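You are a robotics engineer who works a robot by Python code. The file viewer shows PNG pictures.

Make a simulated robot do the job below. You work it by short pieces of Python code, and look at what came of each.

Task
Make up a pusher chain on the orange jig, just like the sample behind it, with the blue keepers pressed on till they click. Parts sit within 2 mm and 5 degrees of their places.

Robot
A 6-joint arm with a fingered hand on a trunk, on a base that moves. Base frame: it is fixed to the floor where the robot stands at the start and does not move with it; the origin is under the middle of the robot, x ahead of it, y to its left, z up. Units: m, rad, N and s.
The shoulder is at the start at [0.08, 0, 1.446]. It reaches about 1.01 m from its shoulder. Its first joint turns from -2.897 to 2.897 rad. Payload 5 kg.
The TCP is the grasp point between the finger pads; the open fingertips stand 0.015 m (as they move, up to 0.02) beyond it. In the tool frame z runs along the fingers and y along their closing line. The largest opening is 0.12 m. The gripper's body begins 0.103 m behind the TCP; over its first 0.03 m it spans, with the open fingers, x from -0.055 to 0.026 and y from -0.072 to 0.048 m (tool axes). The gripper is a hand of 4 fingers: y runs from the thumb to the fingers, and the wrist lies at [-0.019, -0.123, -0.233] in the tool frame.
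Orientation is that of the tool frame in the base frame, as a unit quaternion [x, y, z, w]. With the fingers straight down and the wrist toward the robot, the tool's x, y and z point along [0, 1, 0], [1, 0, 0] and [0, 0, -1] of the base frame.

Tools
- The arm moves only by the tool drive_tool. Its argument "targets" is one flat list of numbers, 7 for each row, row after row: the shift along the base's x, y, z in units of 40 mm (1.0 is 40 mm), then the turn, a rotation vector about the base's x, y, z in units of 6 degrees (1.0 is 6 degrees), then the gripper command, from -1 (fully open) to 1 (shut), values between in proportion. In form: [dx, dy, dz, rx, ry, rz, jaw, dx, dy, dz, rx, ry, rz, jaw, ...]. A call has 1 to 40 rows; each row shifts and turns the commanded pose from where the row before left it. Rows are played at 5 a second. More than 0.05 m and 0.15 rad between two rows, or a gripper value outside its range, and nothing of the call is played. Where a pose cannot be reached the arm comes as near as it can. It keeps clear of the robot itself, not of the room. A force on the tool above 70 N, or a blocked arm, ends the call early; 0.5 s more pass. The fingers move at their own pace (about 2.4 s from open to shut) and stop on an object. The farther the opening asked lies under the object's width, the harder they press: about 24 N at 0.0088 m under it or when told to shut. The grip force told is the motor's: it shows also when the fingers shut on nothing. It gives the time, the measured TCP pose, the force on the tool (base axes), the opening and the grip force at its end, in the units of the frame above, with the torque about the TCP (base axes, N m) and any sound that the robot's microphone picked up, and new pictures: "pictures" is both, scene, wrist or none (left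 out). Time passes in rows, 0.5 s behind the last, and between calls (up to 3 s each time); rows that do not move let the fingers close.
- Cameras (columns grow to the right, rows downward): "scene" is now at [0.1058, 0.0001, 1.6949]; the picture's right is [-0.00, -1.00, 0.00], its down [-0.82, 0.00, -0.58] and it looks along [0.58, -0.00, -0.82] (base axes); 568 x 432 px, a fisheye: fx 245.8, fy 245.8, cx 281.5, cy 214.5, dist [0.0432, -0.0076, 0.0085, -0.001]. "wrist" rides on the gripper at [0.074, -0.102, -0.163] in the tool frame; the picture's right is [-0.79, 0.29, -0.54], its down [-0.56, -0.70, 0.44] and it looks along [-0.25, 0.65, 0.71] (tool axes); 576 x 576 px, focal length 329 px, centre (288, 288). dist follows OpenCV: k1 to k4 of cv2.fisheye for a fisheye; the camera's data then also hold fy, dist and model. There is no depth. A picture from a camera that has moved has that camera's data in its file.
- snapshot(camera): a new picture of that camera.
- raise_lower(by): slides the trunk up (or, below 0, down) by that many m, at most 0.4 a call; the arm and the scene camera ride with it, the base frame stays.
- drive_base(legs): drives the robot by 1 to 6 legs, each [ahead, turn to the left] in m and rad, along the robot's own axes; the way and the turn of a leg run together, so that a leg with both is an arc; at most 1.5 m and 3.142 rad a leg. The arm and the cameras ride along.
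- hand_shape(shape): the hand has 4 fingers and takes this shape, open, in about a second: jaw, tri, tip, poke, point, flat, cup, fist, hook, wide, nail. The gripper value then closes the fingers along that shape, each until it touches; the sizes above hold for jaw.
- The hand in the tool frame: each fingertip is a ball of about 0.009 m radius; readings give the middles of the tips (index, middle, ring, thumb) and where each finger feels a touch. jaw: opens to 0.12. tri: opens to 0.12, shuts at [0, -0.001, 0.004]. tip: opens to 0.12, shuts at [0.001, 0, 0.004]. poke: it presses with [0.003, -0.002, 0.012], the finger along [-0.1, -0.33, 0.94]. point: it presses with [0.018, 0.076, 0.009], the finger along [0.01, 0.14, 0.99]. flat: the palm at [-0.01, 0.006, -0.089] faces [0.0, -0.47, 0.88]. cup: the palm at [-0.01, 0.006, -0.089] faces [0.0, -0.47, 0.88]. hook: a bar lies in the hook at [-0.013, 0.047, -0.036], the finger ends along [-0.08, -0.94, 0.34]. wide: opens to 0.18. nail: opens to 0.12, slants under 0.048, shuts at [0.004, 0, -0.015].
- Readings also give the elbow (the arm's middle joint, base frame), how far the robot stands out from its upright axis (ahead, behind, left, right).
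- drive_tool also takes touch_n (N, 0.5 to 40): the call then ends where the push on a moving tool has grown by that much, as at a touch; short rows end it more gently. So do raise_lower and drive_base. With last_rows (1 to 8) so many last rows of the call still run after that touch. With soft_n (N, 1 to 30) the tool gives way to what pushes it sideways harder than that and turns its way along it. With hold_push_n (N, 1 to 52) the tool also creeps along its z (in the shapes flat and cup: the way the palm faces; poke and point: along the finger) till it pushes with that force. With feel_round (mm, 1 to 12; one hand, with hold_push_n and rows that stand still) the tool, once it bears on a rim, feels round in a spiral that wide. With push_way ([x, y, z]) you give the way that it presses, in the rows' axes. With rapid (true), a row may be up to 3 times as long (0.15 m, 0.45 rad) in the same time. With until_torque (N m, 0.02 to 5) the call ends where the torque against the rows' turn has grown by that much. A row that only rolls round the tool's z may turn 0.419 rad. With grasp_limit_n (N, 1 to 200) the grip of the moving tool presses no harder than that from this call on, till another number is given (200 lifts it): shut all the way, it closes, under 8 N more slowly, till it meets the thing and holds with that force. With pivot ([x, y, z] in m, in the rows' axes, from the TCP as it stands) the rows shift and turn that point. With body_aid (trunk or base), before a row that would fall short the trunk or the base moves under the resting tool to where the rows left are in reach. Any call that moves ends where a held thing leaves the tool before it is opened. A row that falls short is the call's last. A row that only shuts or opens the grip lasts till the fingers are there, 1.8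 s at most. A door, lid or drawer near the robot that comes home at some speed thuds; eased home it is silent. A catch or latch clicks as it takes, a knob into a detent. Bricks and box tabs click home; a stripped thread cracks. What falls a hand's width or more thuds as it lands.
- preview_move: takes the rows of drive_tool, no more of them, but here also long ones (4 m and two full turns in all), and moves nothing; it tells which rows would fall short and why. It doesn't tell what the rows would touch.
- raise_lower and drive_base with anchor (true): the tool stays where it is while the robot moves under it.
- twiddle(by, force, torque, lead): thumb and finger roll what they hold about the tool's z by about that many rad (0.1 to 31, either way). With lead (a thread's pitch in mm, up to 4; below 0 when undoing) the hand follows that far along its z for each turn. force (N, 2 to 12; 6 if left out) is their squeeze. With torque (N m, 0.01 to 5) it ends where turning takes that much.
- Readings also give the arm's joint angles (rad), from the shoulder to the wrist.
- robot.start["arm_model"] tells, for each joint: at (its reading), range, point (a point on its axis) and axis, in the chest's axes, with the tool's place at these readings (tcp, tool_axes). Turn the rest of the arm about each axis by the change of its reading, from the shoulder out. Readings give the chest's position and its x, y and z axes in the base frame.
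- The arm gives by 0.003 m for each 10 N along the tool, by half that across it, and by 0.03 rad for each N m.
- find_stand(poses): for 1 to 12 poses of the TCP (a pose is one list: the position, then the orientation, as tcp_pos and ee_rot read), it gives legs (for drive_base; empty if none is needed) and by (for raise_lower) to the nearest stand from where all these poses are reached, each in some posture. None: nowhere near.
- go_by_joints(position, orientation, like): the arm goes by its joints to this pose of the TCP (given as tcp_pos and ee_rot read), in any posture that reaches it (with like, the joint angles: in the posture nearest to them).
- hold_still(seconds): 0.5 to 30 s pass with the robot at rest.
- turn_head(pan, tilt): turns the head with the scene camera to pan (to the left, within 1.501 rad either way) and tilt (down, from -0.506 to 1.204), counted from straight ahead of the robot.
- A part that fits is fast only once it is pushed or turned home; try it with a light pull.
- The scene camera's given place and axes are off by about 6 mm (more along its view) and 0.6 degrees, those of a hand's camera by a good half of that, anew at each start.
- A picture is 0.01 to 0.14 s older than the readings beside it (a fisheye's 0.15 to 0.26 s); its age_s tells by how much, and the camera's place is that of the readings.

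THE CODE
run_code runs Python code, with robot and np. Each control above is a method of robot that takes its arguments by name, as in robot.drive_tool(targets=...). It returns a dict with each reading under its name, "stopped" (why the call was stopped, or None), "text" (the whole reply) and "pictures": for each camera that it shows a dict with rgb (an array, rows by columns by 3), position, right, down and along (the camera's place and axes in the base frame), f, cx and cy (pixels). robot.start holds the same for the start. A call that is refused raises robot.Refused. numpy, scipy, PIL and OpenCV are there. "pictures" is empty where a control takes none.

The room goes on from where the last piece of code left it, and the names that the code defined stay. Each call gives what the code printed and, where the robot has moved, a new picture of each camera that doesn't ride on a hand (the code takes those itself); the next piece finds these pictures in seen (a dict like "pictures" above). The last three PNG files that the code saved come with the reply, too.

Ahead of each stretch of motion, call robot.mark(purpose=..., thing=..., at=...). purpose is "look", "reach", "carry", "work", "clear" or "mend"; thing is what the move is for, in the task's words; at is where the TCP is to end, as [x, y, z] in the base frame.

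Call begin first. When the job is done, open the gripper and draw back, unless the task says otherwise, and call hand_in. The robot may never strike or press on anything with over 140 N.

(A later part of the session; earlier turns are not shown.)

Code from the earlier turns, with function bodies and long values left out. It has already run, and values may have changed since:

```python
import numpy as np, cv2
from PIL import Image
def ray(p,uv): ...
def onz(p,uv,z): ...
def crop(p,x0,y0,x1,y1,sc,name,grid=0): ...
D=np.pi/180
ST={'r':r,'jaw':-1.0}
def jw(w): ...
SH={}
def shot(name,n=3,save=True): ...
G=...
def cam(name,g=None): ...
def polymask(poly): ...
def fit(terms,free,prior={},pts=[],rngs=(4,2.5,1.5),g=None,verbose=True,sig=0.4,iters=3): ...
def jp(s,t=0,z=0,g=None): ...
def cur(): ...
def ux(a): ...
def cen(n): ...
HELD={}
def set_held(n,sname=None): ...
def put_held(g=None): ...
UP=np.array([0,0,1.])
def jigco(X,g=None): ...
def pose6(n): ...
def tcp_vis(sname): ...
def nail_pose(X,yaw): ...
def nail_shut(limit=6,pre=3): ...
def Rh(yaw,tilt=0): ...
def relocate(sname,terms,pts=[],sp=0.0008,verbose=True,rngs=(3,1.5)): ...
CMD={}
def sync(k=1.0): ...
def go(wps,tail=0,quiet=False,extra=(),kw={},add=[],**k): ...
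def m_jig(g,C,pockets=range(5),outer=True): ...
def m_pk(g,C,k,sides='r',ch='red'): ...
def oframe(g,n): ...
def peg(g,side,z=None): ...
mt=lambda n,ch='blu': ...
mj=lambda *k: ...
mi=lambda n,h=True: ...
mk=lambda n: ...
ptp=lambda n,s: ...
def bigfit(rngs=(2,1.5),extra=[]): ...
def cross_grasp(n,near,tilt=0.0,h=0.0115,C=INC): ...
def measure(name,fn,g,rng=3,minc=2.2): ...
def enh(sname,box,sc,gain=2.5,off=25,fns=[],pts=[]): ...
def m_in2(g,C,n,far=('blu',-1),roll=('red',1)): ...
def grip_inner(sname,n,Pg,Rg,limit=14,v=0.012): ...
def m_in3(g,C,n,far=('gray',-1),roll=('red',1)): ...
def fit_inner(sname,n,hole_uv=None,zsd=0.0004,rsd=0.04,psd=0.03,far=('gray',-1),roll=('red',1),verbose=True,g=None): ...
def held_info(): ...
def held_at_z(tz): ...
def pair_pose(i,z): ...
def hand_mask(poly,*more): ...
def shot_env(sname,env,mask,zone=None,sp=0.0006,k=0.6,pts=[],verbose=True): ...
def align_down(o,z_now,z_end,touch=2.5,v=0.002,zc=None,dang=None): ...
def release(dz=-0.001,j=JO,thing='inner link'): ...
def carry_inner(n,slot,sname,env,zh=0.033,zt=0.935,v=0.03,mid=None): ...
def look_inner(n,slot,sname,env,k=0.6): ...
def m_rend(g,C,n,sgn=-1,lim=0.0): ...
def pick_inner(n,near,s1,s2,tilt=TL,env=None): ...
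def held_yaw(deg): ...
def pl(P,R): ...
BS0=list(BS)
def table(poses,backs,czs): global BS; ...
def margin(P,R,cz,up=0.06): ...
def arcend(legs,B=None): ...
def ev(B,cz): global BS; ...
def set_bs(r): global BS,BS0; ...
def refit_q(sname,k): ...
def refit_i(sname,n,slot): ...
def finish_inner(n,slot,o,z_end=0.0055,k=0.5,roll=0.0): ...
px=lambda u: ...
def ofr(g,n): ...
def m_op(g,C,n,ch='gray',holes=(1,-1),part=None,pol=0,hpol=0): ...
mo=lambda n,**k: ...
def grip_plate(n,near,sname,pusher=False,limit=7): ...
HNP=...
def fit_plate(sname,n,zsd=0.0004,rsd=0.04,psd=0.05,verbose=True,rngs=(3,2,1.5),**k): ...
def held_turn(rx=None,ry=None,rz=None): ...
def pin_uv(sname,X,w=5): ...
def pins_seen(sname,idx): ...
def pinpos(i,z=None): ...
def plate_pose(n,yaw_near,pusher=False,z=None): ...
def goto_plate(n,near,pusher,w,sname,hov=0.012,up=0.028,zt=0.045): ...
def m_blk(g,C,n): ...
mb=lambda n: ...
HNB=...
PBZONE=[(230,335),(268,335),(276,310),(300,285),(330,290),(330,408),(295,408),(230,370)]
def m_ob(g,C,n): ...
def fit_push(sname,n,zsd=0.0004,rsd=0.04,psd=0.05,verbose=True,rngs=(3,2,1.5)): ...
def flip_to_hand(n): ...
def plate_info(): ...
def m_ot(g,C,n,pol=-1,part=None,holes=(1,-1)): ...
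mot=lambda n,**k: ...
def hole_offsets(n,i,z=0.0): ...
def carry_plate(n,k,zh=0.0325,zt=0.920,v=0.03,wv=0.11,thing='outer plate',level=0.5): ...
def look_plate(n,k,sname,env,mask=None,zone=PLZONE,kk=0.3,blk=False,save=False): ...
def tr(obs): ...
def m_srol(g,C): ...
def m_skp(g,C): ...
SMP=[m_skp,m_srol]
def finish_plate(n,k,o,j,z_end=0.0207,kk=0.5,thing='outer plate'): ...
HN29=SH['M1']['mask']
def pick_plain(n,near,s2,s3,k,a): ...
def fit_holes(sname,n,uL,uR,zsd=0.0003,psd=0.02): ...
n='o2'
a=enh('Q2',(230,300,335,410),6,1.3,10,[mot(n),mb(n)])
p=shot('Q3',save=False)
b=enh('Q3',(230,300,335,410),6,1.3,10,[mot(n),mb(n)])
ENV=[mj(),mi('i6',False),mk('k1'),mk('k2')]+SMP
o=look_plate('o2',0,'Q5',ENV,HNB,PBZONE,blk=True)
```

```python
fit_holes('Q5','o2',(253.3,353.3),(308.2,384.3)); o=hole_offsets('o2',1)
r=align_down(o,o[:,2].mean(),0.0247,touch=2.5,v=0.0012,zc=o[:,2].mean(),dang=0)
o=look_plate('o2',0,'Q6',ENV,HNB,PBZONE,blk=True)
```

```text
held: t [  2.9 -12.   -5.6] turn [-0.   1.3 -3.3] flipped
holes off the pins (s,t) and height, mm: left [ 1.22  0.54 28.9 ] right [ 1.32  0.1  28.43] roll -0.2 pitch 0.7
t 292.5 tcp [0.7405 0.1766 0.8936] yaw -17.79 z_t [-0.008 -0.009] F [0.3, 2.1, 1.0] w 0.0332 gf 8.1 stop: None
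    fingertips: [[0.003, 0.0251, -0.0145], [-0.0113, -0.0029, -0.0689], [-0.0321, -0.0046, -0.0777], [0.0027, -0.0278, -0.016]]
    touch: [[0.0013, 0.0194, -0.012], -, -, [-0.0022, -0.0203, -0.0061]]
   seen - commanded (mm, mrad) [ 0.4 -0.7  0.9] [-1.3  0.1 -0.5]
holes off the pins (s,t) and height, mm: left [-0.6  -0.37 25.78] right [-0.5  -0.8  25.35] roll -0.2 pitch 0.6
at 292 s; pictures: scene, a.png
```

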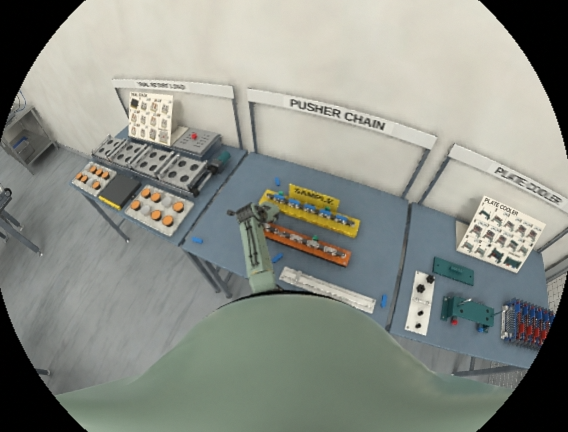

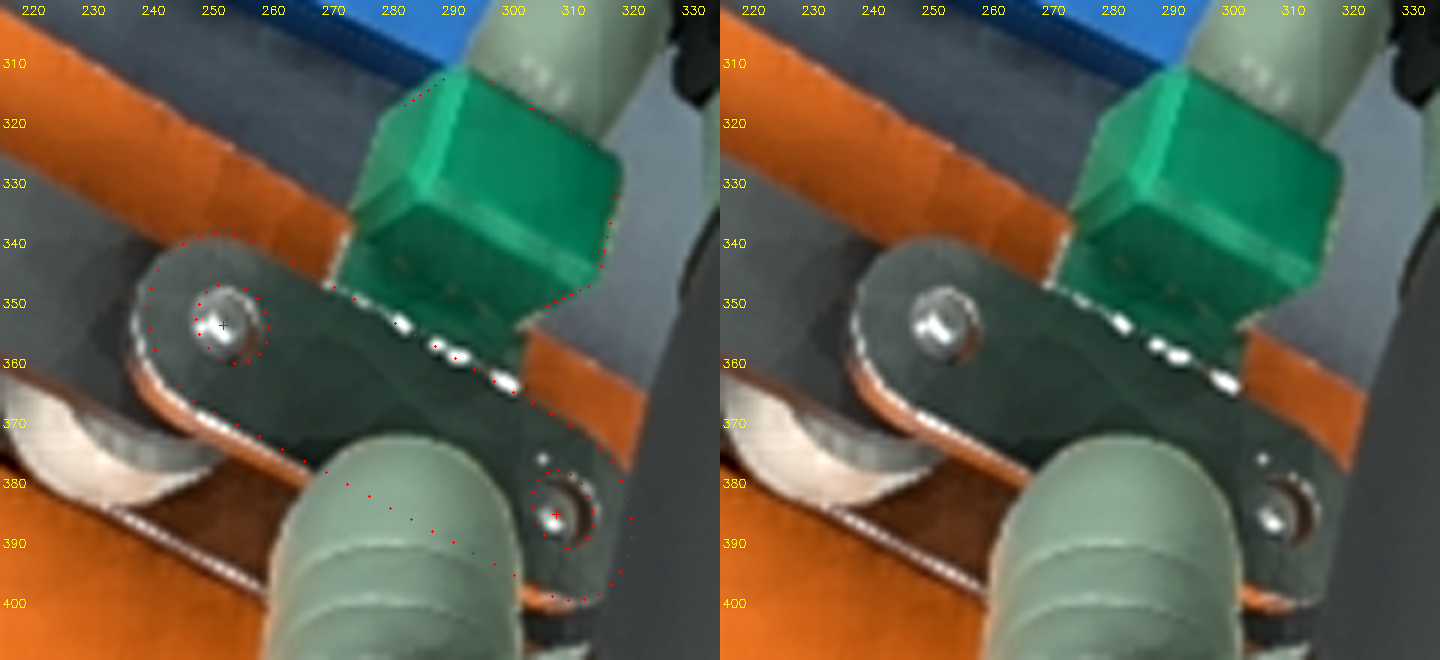

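```python
if finish_plate('o2',0,o,jw(0.045),kk=0.9,thing='pusher plate'):
    p=goto_plate('o1',72*D,False,0.029,'R1',up=0.032); p['mask']=HN29
    shot_env('R1',[mj(),mi('i3',False),mi('i4',False),mk('k4'),mk('k3')],HN29,k=0.5)
    old=cen('o1'); fit([('R1',mot('o1'))],['o1x','o1y','o1a'],{},rngs=(4,3,2,1.5)); print((cen('o1')-old)*1e3)
    a=enh('R1',(230,310,335,400),7,1.3,10,[mot('o1')]); Image.fromarray(a).save('a.png')
```

```text
t 293.4 tcp [0.7379 0.1773 0.8862] yaw -17.77 z_t [-0.009 -0.007] F [0.7, -0.2, 0.0] w 0.0332 gf 7.7 stop: None
    touch: [[0.0021, 0.019, -0.0145], -, -, [-0.0029, -0.0198, -0.0057]]
plate height 0.01907903786361609
t 294.9 tcp [0.7378 0.1774 0.8863] yaw -17.76 z_t [-0.009 -0.007] F [-0.4, 0.3, 0.1] w 0.0451 gf 0.1 stop: None
    mean force: [-0.14, -0.11, 0.0]
t 299.3 tcp [0.5283 0.0105 0.8696] yaw 71.97 z_t [0.004 0.002] F [-0.3, -0.3, 0.6] w 0.0284 gf 0.1 stop: None
    mean force: [-0.06, -0.11, 0.0]
    fingertips: [[0.0037, 0.0229, -0.015], [-0.0116, -0.0048, -0.0557], [-0.033, -0.008, -0.0663], [0.0027, -0.0243, -0.0172]]
R1 n12 0.29 | R1 n14 0.43 | R1 n17 0.56 | R1 n0 -1.00 | R1 n48 0.16
R1_0 -0.67+-0.44, R1_1 -0.24+-0.36, R1_2 -0.08+-0.39, R1_3 -0.49+-0.63, R1_4 0.57+-1.22, R1_5 1.17+-0.78
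   seen - commanded (mm, mrad) [-1.3 -1.3  1. ] [ 1.1 -3.2 -1.8]
R1 n61 0.24
o1x 525.91+-0.12, o1y 9.78+-0.10, o1a -14.98+-0.38 deg
[ 0.3399 -1.7671  0.    ]
at 299 s; pictures: scene, w.png, a.png
```

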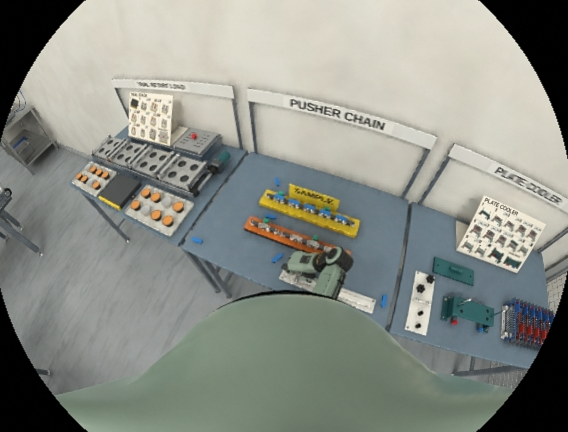

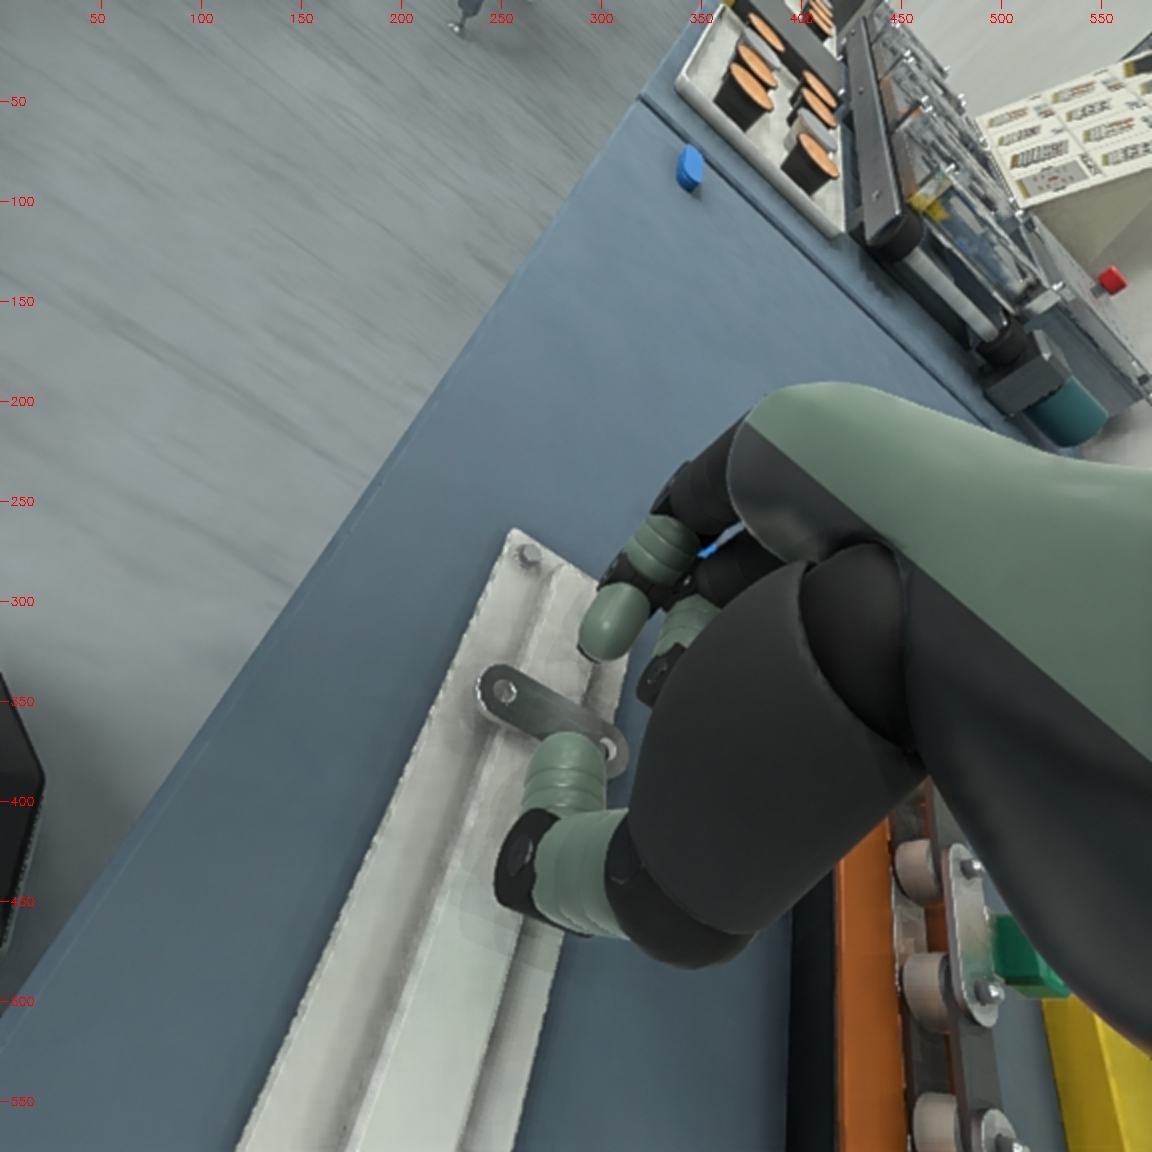

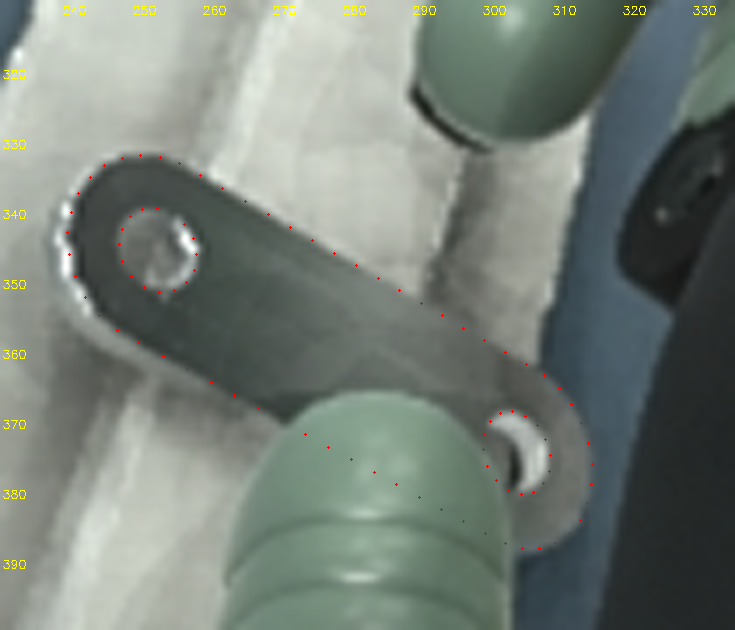

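```python
pick_plain('o1',73*D,'R2','R3',1,a)
```

```text
t 300.5 tcp [0.529  0.0095 0.858 ] yaw 75.06 z_t [0.002 0.002] F [0.0, -0.2, 0.2] w 0.0283 gf 0.0 stop: None
    touch: [[0.01, 0.0174, -0.0042], -, -, -]
t 302.6 tcp [0.5286 0.0093 0.8567] yaw 75.02 z_t [0.005 0.002] F [0.3, 1.0, 3.1] w 0.0111 gf 7.1 stop: None
    mean force: [0.2, 0.59, 1.82]
    fingertips: [[0.0047, 0.0132, -0.0142], [-0.0112, -0.0038, -0.0621], [-0.0335, -0.0083, -0.0702], [0.0033, -0.0177, -0.0159]]
    touch: [[0.0009, 0.0063, -0.0074], -, -, [-0.0013, -0.0107, -0.0074]]
   seen - commanded (mm, mrad) [0. 0. 0.] [0. 0. 0.]
R2 n52 0.22
o1x 524.43+-0.26, o1y 8.63+-0.23, o1z 862.85+-0.38, o1a 164.86+-0.59 deg, o1r 0.07+-0.88 deg, o1p -0.31+-0.71 deg
held: t [ 3.8 -1.7 -6.1] turn [0.3 0.5 0.2] 
t 303.7 tcp [0.5292 0.0106 0.8803] yaw 75.00 z_t [0.004 0.   ] F [0.1, -0.2, -0.7] w 0.0103 gf 6.9 stop: None
    fingertips: [[0.0047, 0.0132, -0.0142], [-0.0101, -0.0032, -0.0688], [-0.0329, -0.0047, -0.078], [0.0033, -0.0177, -0.0159]]
    touch: [[0.0002, 0.0075, -0.0071], -, -, [-0.0018, -0.0099, -0.0061]]
R3 n69 0.22
o1x 524.79+-0.26, o1y 9.68+-0.22, o1z 886.42+-0.39, o1a 164.47+-0.58 deg, o1r 0.02+-0.96 deg, o1p 0.28+-0.78 deg
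held: t [ 4.  -2.1 -6.1] turn [ 0.1 -0.1  0.5]
at 304 s; pictures: scene, a.png
```

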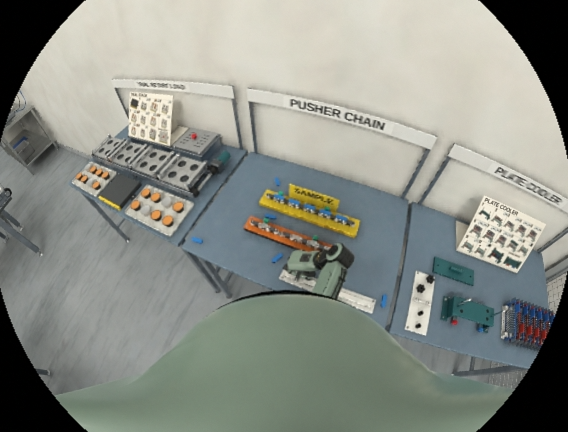

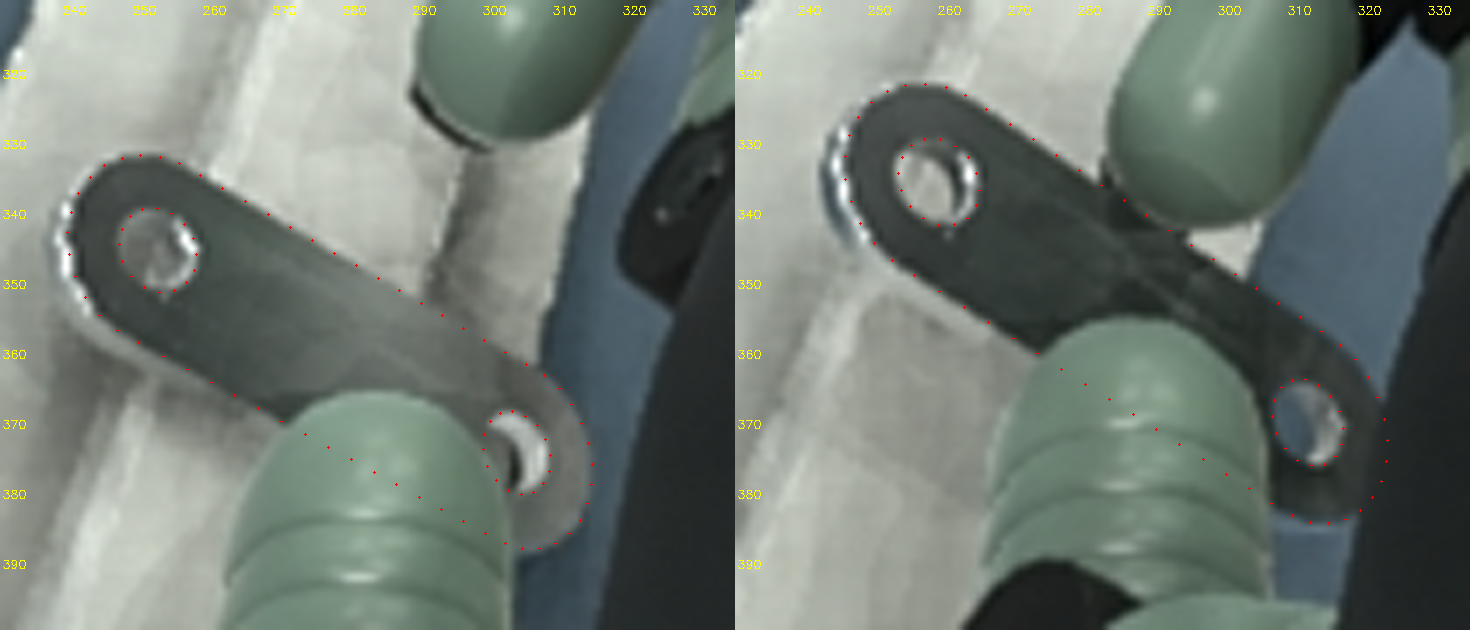

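```python
held_at_z(-0.0056); HELD['t'][0]+=0.0003; plate_info(); carry_plate('o1',1,zh=0.0335)
ENV=[mj(),mi('i6',False),mk('k1'),mk('k2')]+SMP
o=look_plate('o1',1,'R4',ENV,kk=0.45,save=True)
```

```text
held: t [ 4.1 -1.7 -5.6] turn [ 0.1 -0.1  0.5] 
t 308.1 tcp [0.7116 0.1046 0.9005] yaw -14.32 z_t [-0.004  0.004] F [0.4, -0.6, 0.2] w 0.0103 gf 6.9 stop: None
    mean force: [0.12, -0.09, -0.35]
    fingertips: [[0.0047, 0.0132, -0.0142], [-0.0101, -0.0032, -0.0688], [-0.0329, -0.0047, -0.078], [0.0028, -0.0169, -0.0162]]
    touch: [[-0.0018, 0.0073, -0.0075], -, -, [-0.002, -0.0111, -0.0073]]
   seen - commanded (mm, mrad) [ 0.9 -0.7 -0.5] [ 3.8  5.2 -3.1]
holes off the pins (s,t) and height, mm: left [-0.42 -1.14 33.06] right [-0.57 -1.02 32.99] roll 0.4 pitch -0.1
at 308 s; pictures: scene, w.png, a.png
```

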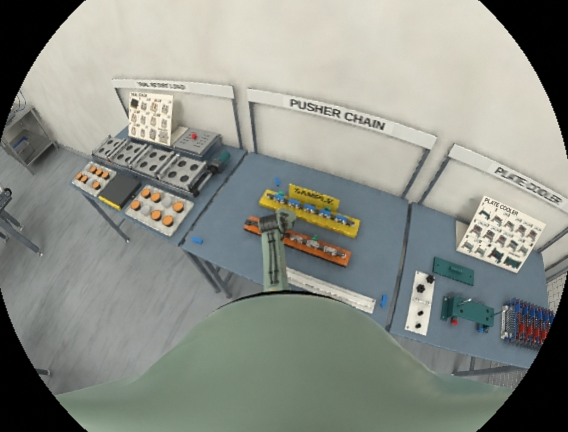

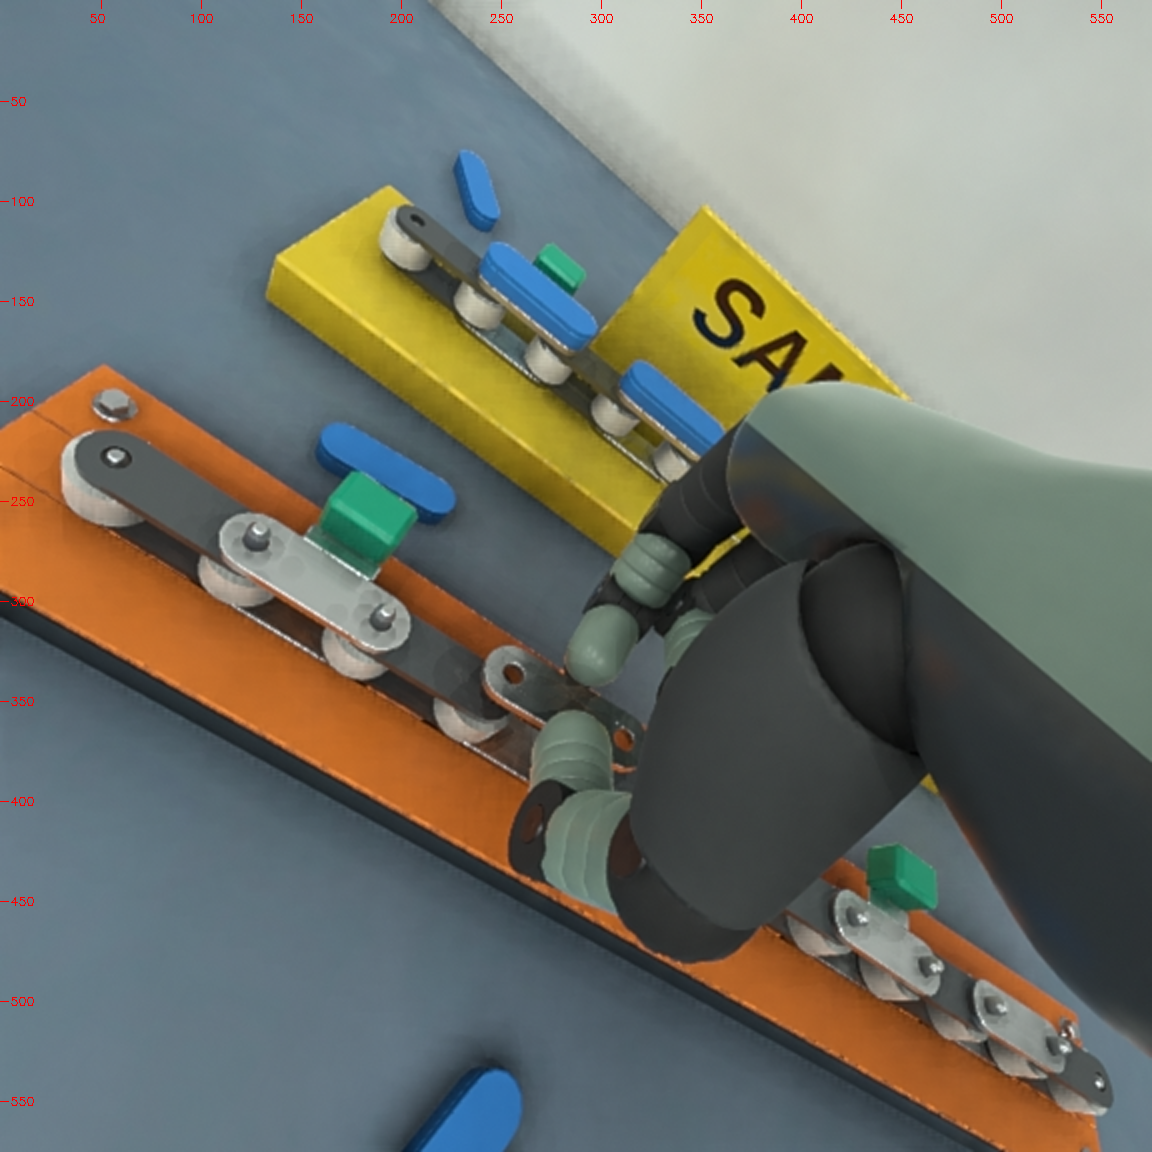

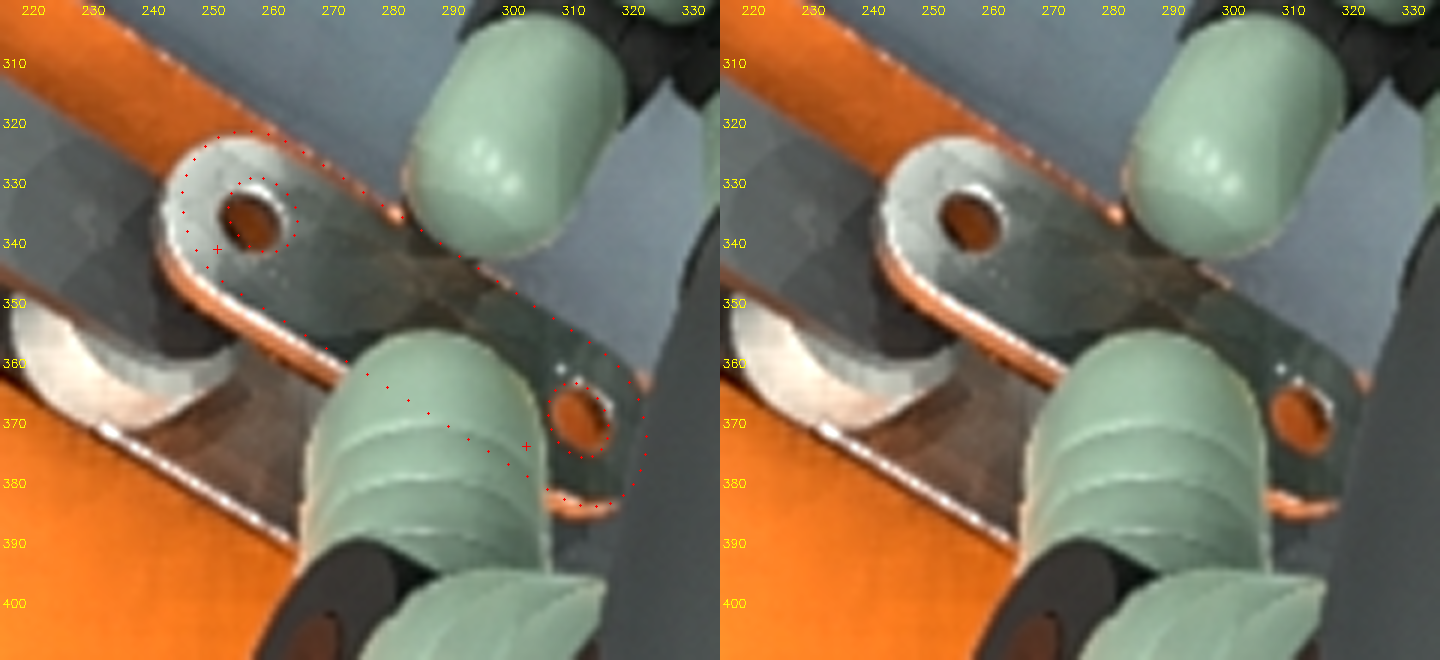

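```python
fit_holes('R4','o1',(256.8,335.8),(311.5,368.9),psd=0.012); o=hole_offsets('o1',3)
r=align_down(o,o[:,2].mean(),0.0247,touch=2.2,v=0.0016,zc=0.031,dang=0.5*(-(o[0,1]-o[1,1])/0.0381))
o=look_plate('o1',1,'R5',ENV)
```

```text
held: t [ 4.4 -2.  -5.7] turn [ 0.1 -0.8 -0.8] 
holes off the pins (s,t) and height, mm: left [-0.15 -0.43 32.93] right [-0.28 -1.21 33.36] roll 0.4 pitch 0.6
t 309.7 tcp [0.7103 0.1055 0.8917] yaw -14.70 z_t [-0.002  0.005] F [-0.2, 0.2, 0.2] w 0.0101 gf 7.0 stop: None
    fingertips: [[0.0047, 0.0132, -0.0142], [-0.0101, -0.0032, -0.0688], [-0.0329, -0.0047, -0.078], [0.0028, -0.0169, -0.0162]]
    touch: [[-0.0012, 0.0071, -0.0072], -, -, [-0.0025, -0.0111, -0.0071]]
   seen - commanded (mm, mrad) [-0.  -0.4 -0.9] [2.1 2.7 0.2]
holes off the pins (s,t) and height, mm: left [-0.37  0.17 23.63] right [-0.51 -0.29 24.06] roll 0.4 pitch 0.6
at 310 s; pictures: scene, a.png
```

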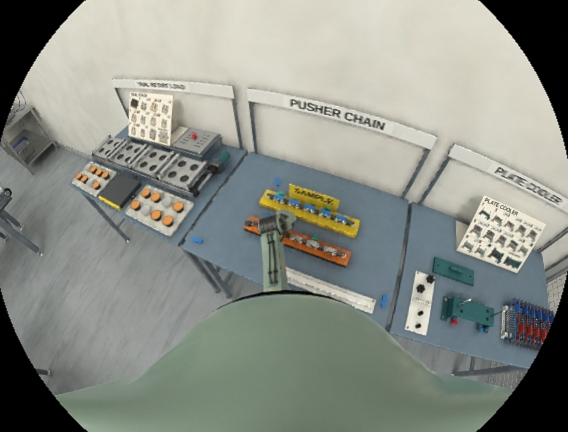

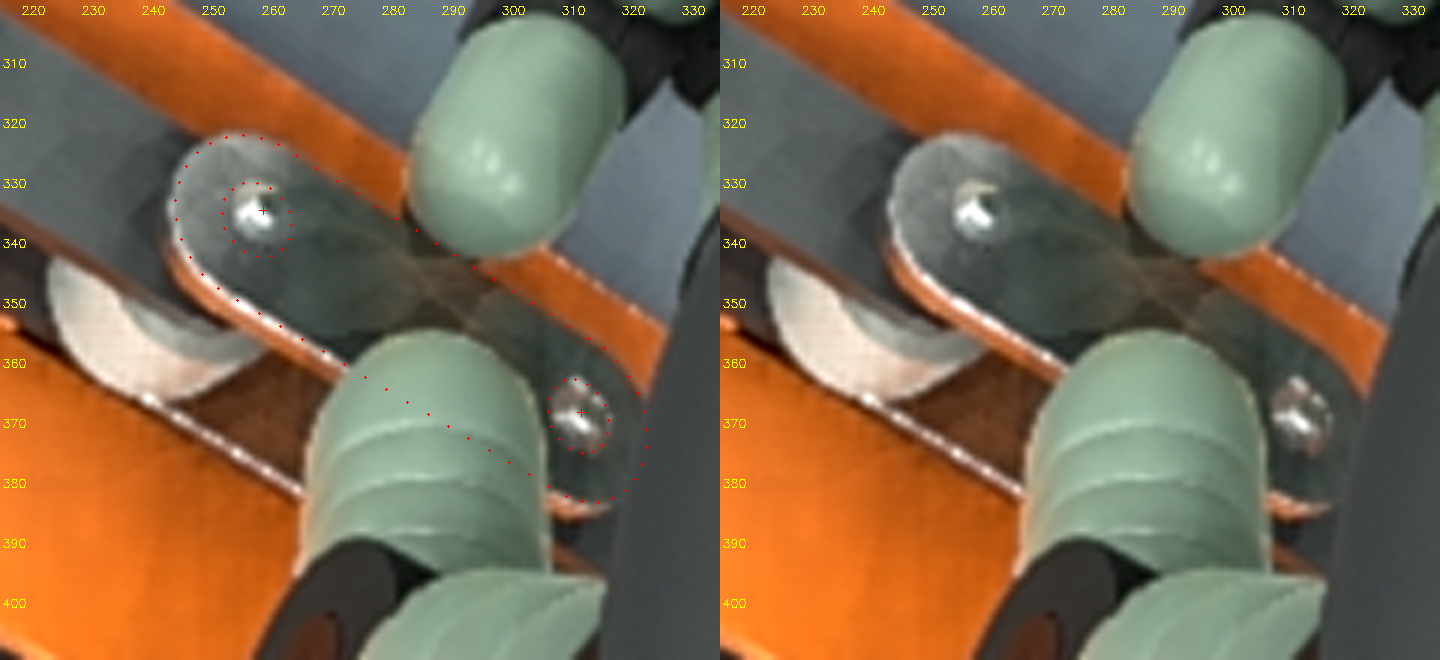

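```python
print(set_bs(ST['r']))
fit([('R4',mk('k2')),('Q4',mk('k2')),('P4',mk('k2'))],['k2x','k2y','k2a'],{},rngs=(2,1.5),g=dict(G))
for n in ('k1','k2','k3','k4','k5'): print(n,cen(n),(jigco(cen(n))*1e3).round(1),round(G[n+'a']/D,1))
def mm(P,yaw,czs=(1.15,1.25,1.35,1.42,1.49,1.556),tilt=0): return ' '.join('%.2f:%5.2f'%(cz,margin(np.array(P),Rh(yaw*D,tilt*D),cz)) for cz in czs)
for b in (0,0.07,0.14):
    BS=arcend([(b,0)]); print('ahead',b)
    print('k1 len',mm(cen('k1')+0.015*UP,23)); print('k1 cross',mm(cen('k1')-0.006*UP,-66)); print('k2 len',mm(cen('k2')+0.015*UP,82)); print('k3 cross',mm(cen('k3')-0.006*UP,-8))
    for k in (0,3): print('slot',k,'+75',mm(jp((2-k)*0.0762,0,0.038),75)); 
    print('slot 1 -15',mm(jp(0.0762,0,0.018),-15))
BS=list(BS0)
# finger outline in the plane of the pinch
p=SH['M1']; c=cam('M1'); P,R=tcp_vis('M1')
def tool_pt(u,x=0.003):
    d=R.T@ray(c,np.array(u,float))[0]; o=R.T@(c['position']-P); return ((o+d*(x-o[0])/d[0])*1e3).round(1)
print('thumb IP pad',tool_pt((258,429),0.014),'thumb MCP pad',tool_pt((312,430),0.016),'index DIP',tool_pt((307,292),0.013),'index PIP',tool_pt((338,245),0.014))
```

```text
[0.0691, -0.005, 0.1534096573191714]
None
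R4 n41 0.19 | Q4 n44 0.20 | P4 n50 0.20
k2x 805.23+-0.08, k2y 170.69+-0.13, k2a 82.06+-0.32 deg
k1 [1.0283 0.174  0.8502] [ 219.6 -292.   -22.6] -156.7
k2 [0.8048 0.1705 0.8502] [158.6 -76.9 -22.6] 82.4
k3 [0.6292 0.4818 0.8502] [414.1 173.  -22.6] -98.2
k4 [0.6009 0.1057 0.8502] [ 43.3 103.3 -22.6] -41.0
k5 [ 0.4622 -0.3509  0.8502] [-433.6  119.6  -22.6] 170.2
ahead 0
k1 len 1.15:-1.00 1.25:-1.00 1.35:-1.00 1.42:-1.00 1.49:-1.00 1.56:-1.00
k1 cross 1.15:-1.00 1.25:-1.00 1.35:-1.00 1.42:-1.00 1.49:-1.00 1.56:-1.00
k2 len 1.15: 0.02 1.25: 0.15 1.35: 0.32 1.42: 0.48 1.49:-1.00 1.56:-1.00
k3 cross 1.15: 0.04 1.25: 0.20 1.35: 0.39 1.42: 0.54 1.49: 0.71 1.56:-1.00
slot 0 +75 1.15:-1.00 1.25:-1.00 1.35: 0.15 1.42: 0.28 1.49: 0.43 1.56: 0.59
slot 3 +75 1.15:-1.00 1.25:-1.00 1.35:-1.00 1.42: 0.01 1.49: 0.15 1.56: 0.29
slot 1 -15 1.15:-1.00 1.25: 0.03 1.35: 0.28 1.42: 0.46 1.49: 0.45 1.56: 0.45
ahead 0.07
k1 len 1.15: 0.58 1.25: 0.68 1.35:-1.00 1.42:-1.00 1.49:-1.00 1.56:-1.00
k1 cross 1.15:-1.00 1.25:-1.00 1.35:-1.00 1.42:-1.00 1.49:-1.00 1.56:-1.00
k2 len 1.15:-1.00 1.25: 0.01 1.35: 0.18 1.42: 0.32 1.49: 0.47 1.56: 0.38
k3 cross 1.15:-1.00 1.25: 0.08 1.35: 0.27 1.42: 0.42 1.49: 0.58 1.56: 0.70
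slot 0 +75 1.15:-1.00 1.25:-1.00 1.35: 0.05 1.42: 0.19 1.49: 0.34 1.56: 0.49
slot 3 +75 1.15:-1.00 1.25:-1.00 1.35:-1.00 1.42:-1.00 1.49: 0.05 1.56: 0.19
slot 1 -15 1.15:-1.00 1.25:-1.00 1.35: 0.20 1.42: 0.32 1.49: 0.28 1.56: 0.28
ahead 0.14
k1 len 1.15: 0.33 1.25: 0.51 1.35: 0.72 1.42: 0.78 1.49:-1.00 1.56:-1.00
k1 cross 1.15: 0.14 1.25: 0.29 1.35:-1.00 1.42:-1.00 1.49:-1.00 1.56:-1.00
k2 len 1.15:-1.00 1.25:-1.00 1.35: 0.07 1.42: 0.21 1.49: 0.37 1.56: 0.52
k3 cross 1.15:-1.00 1.25:-1.00 1.35: 0.16 1.42: 0.31 1.49: 0.47 1.56: 0.62
slot 0 +75 1.15:-1.00 1.25:-1.00 1.35:-1.00 1.42: 0.12 1.49: 0.28 1.56: 0.39
slot 3 +75 1.15:-1.00 1.25:-1.00 1.35:-1.00 1.42:-1.00 1.49:-1.00 1.56: 0.11
slot 1 -15 1.15:-1.00 1.25:-1.00 1.35: 0.14 1.42: 0.15 1.49: 0.11 1.56: 0.11
thumb IP pad [ 14.  -53.7 -29.6] thumb MCP pad [ 16.  -60.9 -72.7] index DIP [ 13.   27.7 -28.7] index PIP [ 14.   52.  -50.5]
at 310 s; pictures: none, as the robot has not moved
```

```python
c=cam('K1')
for nm,u,z in (('rack corner far',(182.5,496),0.854),('rack corner near',(47.5,565),0.854),('bolt',(164,484),0.857),('rail end',(148,494),0.8629),('rail end',(98,516),0.8629)): print(nm,(jigco(onz(c,u,z))*1e3).round(1))
def keeper_pose(n,near):
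    yaw=near+((G[n+'a']+np.pi/2-near+np.pi/2)%np.pi-np.pi/2); G[n+'a']=yaw+np.pi/2
    return nail_pose(cen(n),yaw),Rh(yaw)
if finish_plate('o1',1,o,jw(0.028)):
    Pg,Rg=keeper_pose('k4',49*D); P0=CMD['P'].copy()
    robot.mark(purpose='reach',thing='blue keeper',at=[float(x) for x in Pg])
    r=go([(P0+0.028*UP,None),(Pg+0.062*UP+0.15*(P0-Pg)*[1,1,0],Rg),(Pg+0.018*UP,Rg)],v=0.03,wv=0.12,blend=0.015,dec=5,tail=2,extra=('fingertips',))
    p=shot('S1'); p['mask']=HN29
```

```text
rack corner far [-399.8  125.9  -18.8]
rack corner near [-399.7  184.1  -18.8]
bolt [-390.   134.8  -15.8]
rail end [-390.1  144.7   -9.9]
rail end [-389.4  165.9   -9.9]
t 310.4 tcp [0.7092 0.1071 0.8889] yaw -14.79 z_t [-0.002  0.004] F [-0.2, 0.9, -1.0] w 0.0101 gf 7.2 stop: None
    touch: [[-0.0012, 0.0072, -0.0071], -, -, [-0.0018, -0.0108, -0.0068]]
plate height 0.021895888846259814
t 311.9 tcp [0.709  0.1071 0.8889] yaw -14.79 z_t [-0.002  0.004] F [0.1, 1.2, 0.3] w 0.0279 gf 0.2 stop: None
    mean force: [-0.03, 0.09, 0.03]
t 315.6 tcp [0.6047 0.1045 0.8603] yaw 49.21 z_t [0.004 0.001] F [-1.1, -0.3, -0.3] w 0.028 gf 0.0 stop: None
    mean force: [0.03, -0.16, -0.06]
    fingertips: [[0.0037, 0.0233, -0.0148], [-0.0112, -0.0043, -0.0561], [-0.0338, -0.0086, -0.0666], [0.0029, -0.024, -0.0161]]
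at 316 s; pictures: scene, w.png
```

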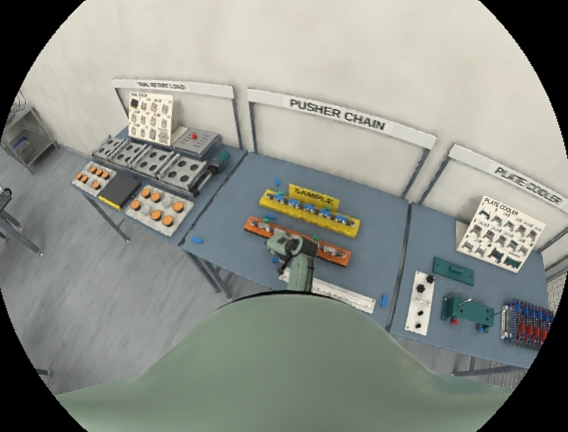

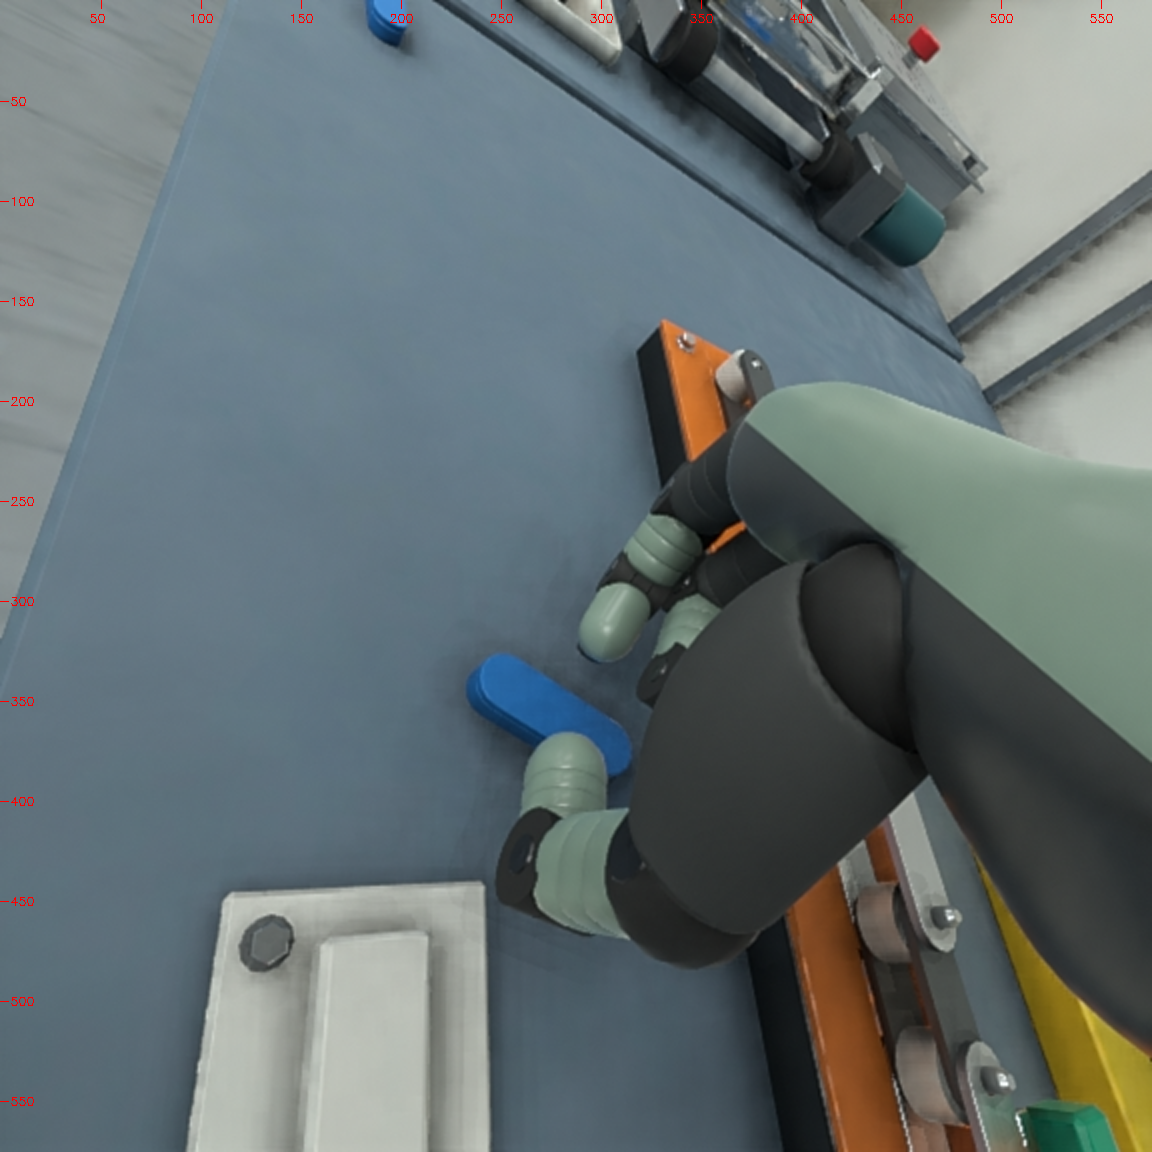

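```python
shot_env('S1',[mj(),mi('i6',False),mi('i3',False),mk('k4'),mk('k3')],HN29,k=0.4)
old=cen('k4'); fit([('S1',mk('k4'))],['k4x','k4y','k4a'],{},rngs=(3,2,1.5)); print((cen('k4')-old)*1e3)
P,R=cur(); print('rack corner in tool',(R.inv().apply(onz(cam('S1'),(241,441),0.854)-P)*1e3).round(1))
def grip_keeper(n,near,sname,limit=12):
    Pg,Rg=keeper_pose(n,near)
    r=go([(Pg+0.009*UP,Rg),(Pg+0.0012*UP,Rg)],v=0.005,wv=0.03,acc=1,blend=0.002)
    r=nail_shut(limit,2)
    p=shot(sname,save=False); p['mask']=HNP; return p
p=grip_keeper('k4',49*D,'S2')
crop(p,210,290,340,410,8,'a.png',10);
```

```text
S1 n29 0.39 | S1 n17 0.29 | S1 n25 0.34 | S1 n38 0.40 | S1 n23 0.18
S1_0 -0.68+-0.24, S1_1 -0.04+-0.25, S1_2 -0.22+-0.29, S1_3 -1.87+-0.68, S1_4 -0.26+-1.14, S1_5 -0.39+-0.71
   seen - commanded (mm, mrad) [ 0.2 -0.4 -1.6] [-1.  -4.5  2.9]
S1 n38 0.22
k4x 601.29+-0.16, k4y 105.44+-0.15, k4a 139.27+-0.46 deg
[ 0.3457 -0.2179  0.    ]
rack corner in tool [  4.8 -50.8   6. ]
t 316.7 tcp [0.6057 0.1043 0.8446] yaw 49.17 z_t [ 0.006 -0.002] F [0.2, 0.2, 0.6] w 0.0278 gf 0.2 stop: None
t 319.2 tcp [0.6045 0.105  0.8439] yaw 49.03 z_t [-0.    -0.001] F [-0.4, -0.5, 3.1] w 0.0121 gf 11.8 stop: None
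    mean force: [0.18, 0.28, 2.18]
    fingertips: [[0.0062, 0.0147, -0.0151], [-0.0107, -0.0044, -0.068], [-0.0331, -0.0068, -0.0759], [0.0032, -0.0182, -0.017]]
    touch: [[0.0037, 0.0077, -0.0124], -, -, [0.0025, -0.0097, -0.0151]]
at 319 s; pictures: scene, a.png
```

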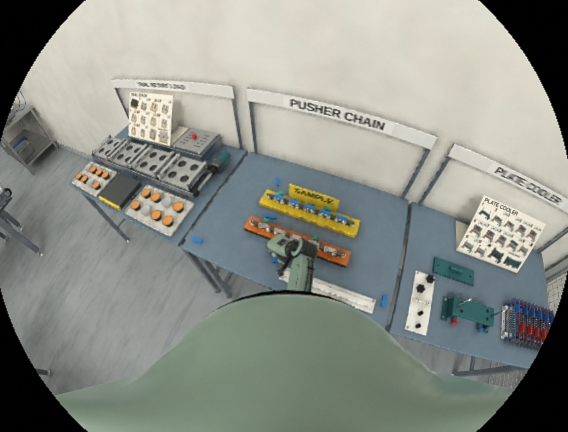

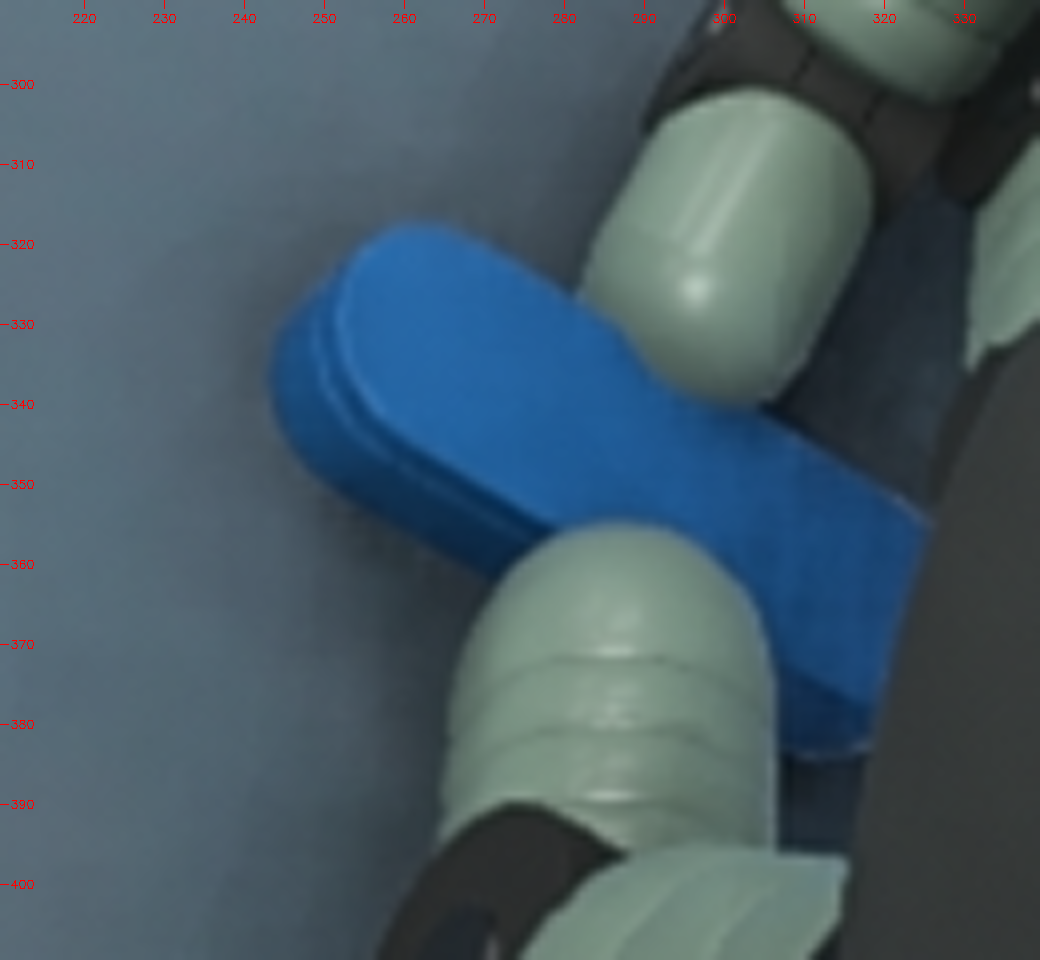

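```python
HNK=polymask([(281,326),(288,305),(300,280),(340,235),(372,195),(576,190),(576,530),(470,400),(420,440),(350,488),(290,475),(248,455),(250,405),(263,394),(264,374),(270,359),(286,352),(298,358),(308,374),(308,396),(313,396),(318,375),(324,352),(320,335),(314,328),(307,342),(295,342)])
KZONE=[(238,312),(275,312),(330,350),(330,392),(300,392),(238,352)]
def fit_keep(sname,n,zsd=0.0003,rsd=0.02,psd=0.02,verbose=True,rngs=(3,2,1.5)):
    fit([(sname,mk(n))],pose6(n),{n+'z':(G[n+'z'],zsd),n+'r':(G[n+'r'],rsd),n+'p':(G[n+'p'],psd)},rngs=rngs,verbose=verbose); set_held(n); plate_info()
n='k4'; SH['S2']['mask']=hand_mask(HNK,KZONE); relocate('S2',[mj(),mi('i6',False),mi('i3',False),mk('k3')],sp=0.0006); sync(0.5); SH['S2']['mask']=HNK
G.update({n+'z':G['zb'],n+'r':0.,n+'p':0.}); fit_keep('S2',n,0.0003,0.01,0.01)
a=enh('S2',(230,305,335,400),7,1.6,10,[mk(n)])
robot.mark(purpose='carry',thing='blue keeper',at=[float(x) for x in jp(0,0,0.017)])
r=go([(CMD['P']+0.03*UP,None)],v=0.008,acc=2,extra=('fingertips',))
p=shot('S3',save=False); p['mask']=HNK; put_held(); fit_keep('S3',n,0.0003,0.03,0.04)
b=enh('S3',(230,305,335,400),7,1.6,10,[mk(n)]); Image.fromarray(np.hstack([a,b])).save('a.png')
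```

```text
S2 n29 0.27 | S2 n17 0.29 | S2 n36 0.44 | S2 n5 0.40
S2_0 0.00+-0.29, S2_1 -0.14+-0.36, S2_2 0.09+-0.29, S2_3 -1.56+-0.69, S2_4 -0.21+-1.17, S2_5 -0.02+-0.97
   seen - commanded (mm, mrad) [ 0.  -0.4  0.1] [-1.6 -0.2 -0. ]
S2 n27 0.29
k4x 600.89+-0.27, k4y 105.55+-0.18, k4z 850.26+-0.29, k4a 141.40+-0.53 deg, k4r -0.00+-0.57 deg, k4p 0.06+-0.55 deg
held: t [ 3.4 -1.7 -6.3] turn [-0.1  0.  -2.4] 
t 320.6 tcp [0.6036 0.1036 0.872 ] yaw 49.06 z_t [-0.002 -0.003] F [-0.4, 0.1, -0.5] w 0.0113 gf 12.1 stop: None
    fingertips: [[0.0066, 0.0123, -0.015], [-0.011, -0.0029, -0.0696], [-0.033, -0.0056, -0.0777], [0.0032, -0.0182, -0.017]]
    touch: [[0.0043, 0.0072, -0.0128], -, -, [0.0025, -0.0097, -0.0151]]
S3 n28 0.12
k4x 599.82+-0.34, k4y 104.24+-0.19, k4z 878.28+-0.29, k4a 141.87+-0.86 deg, k4r 0.17+-1.67 deg, k4p 0.02+-1.45 deg
held: t [ 3.3 -2.  -6.3] turn [-0.  -0.  -2.8]
at 321 s; pictures: scene, a.png
```

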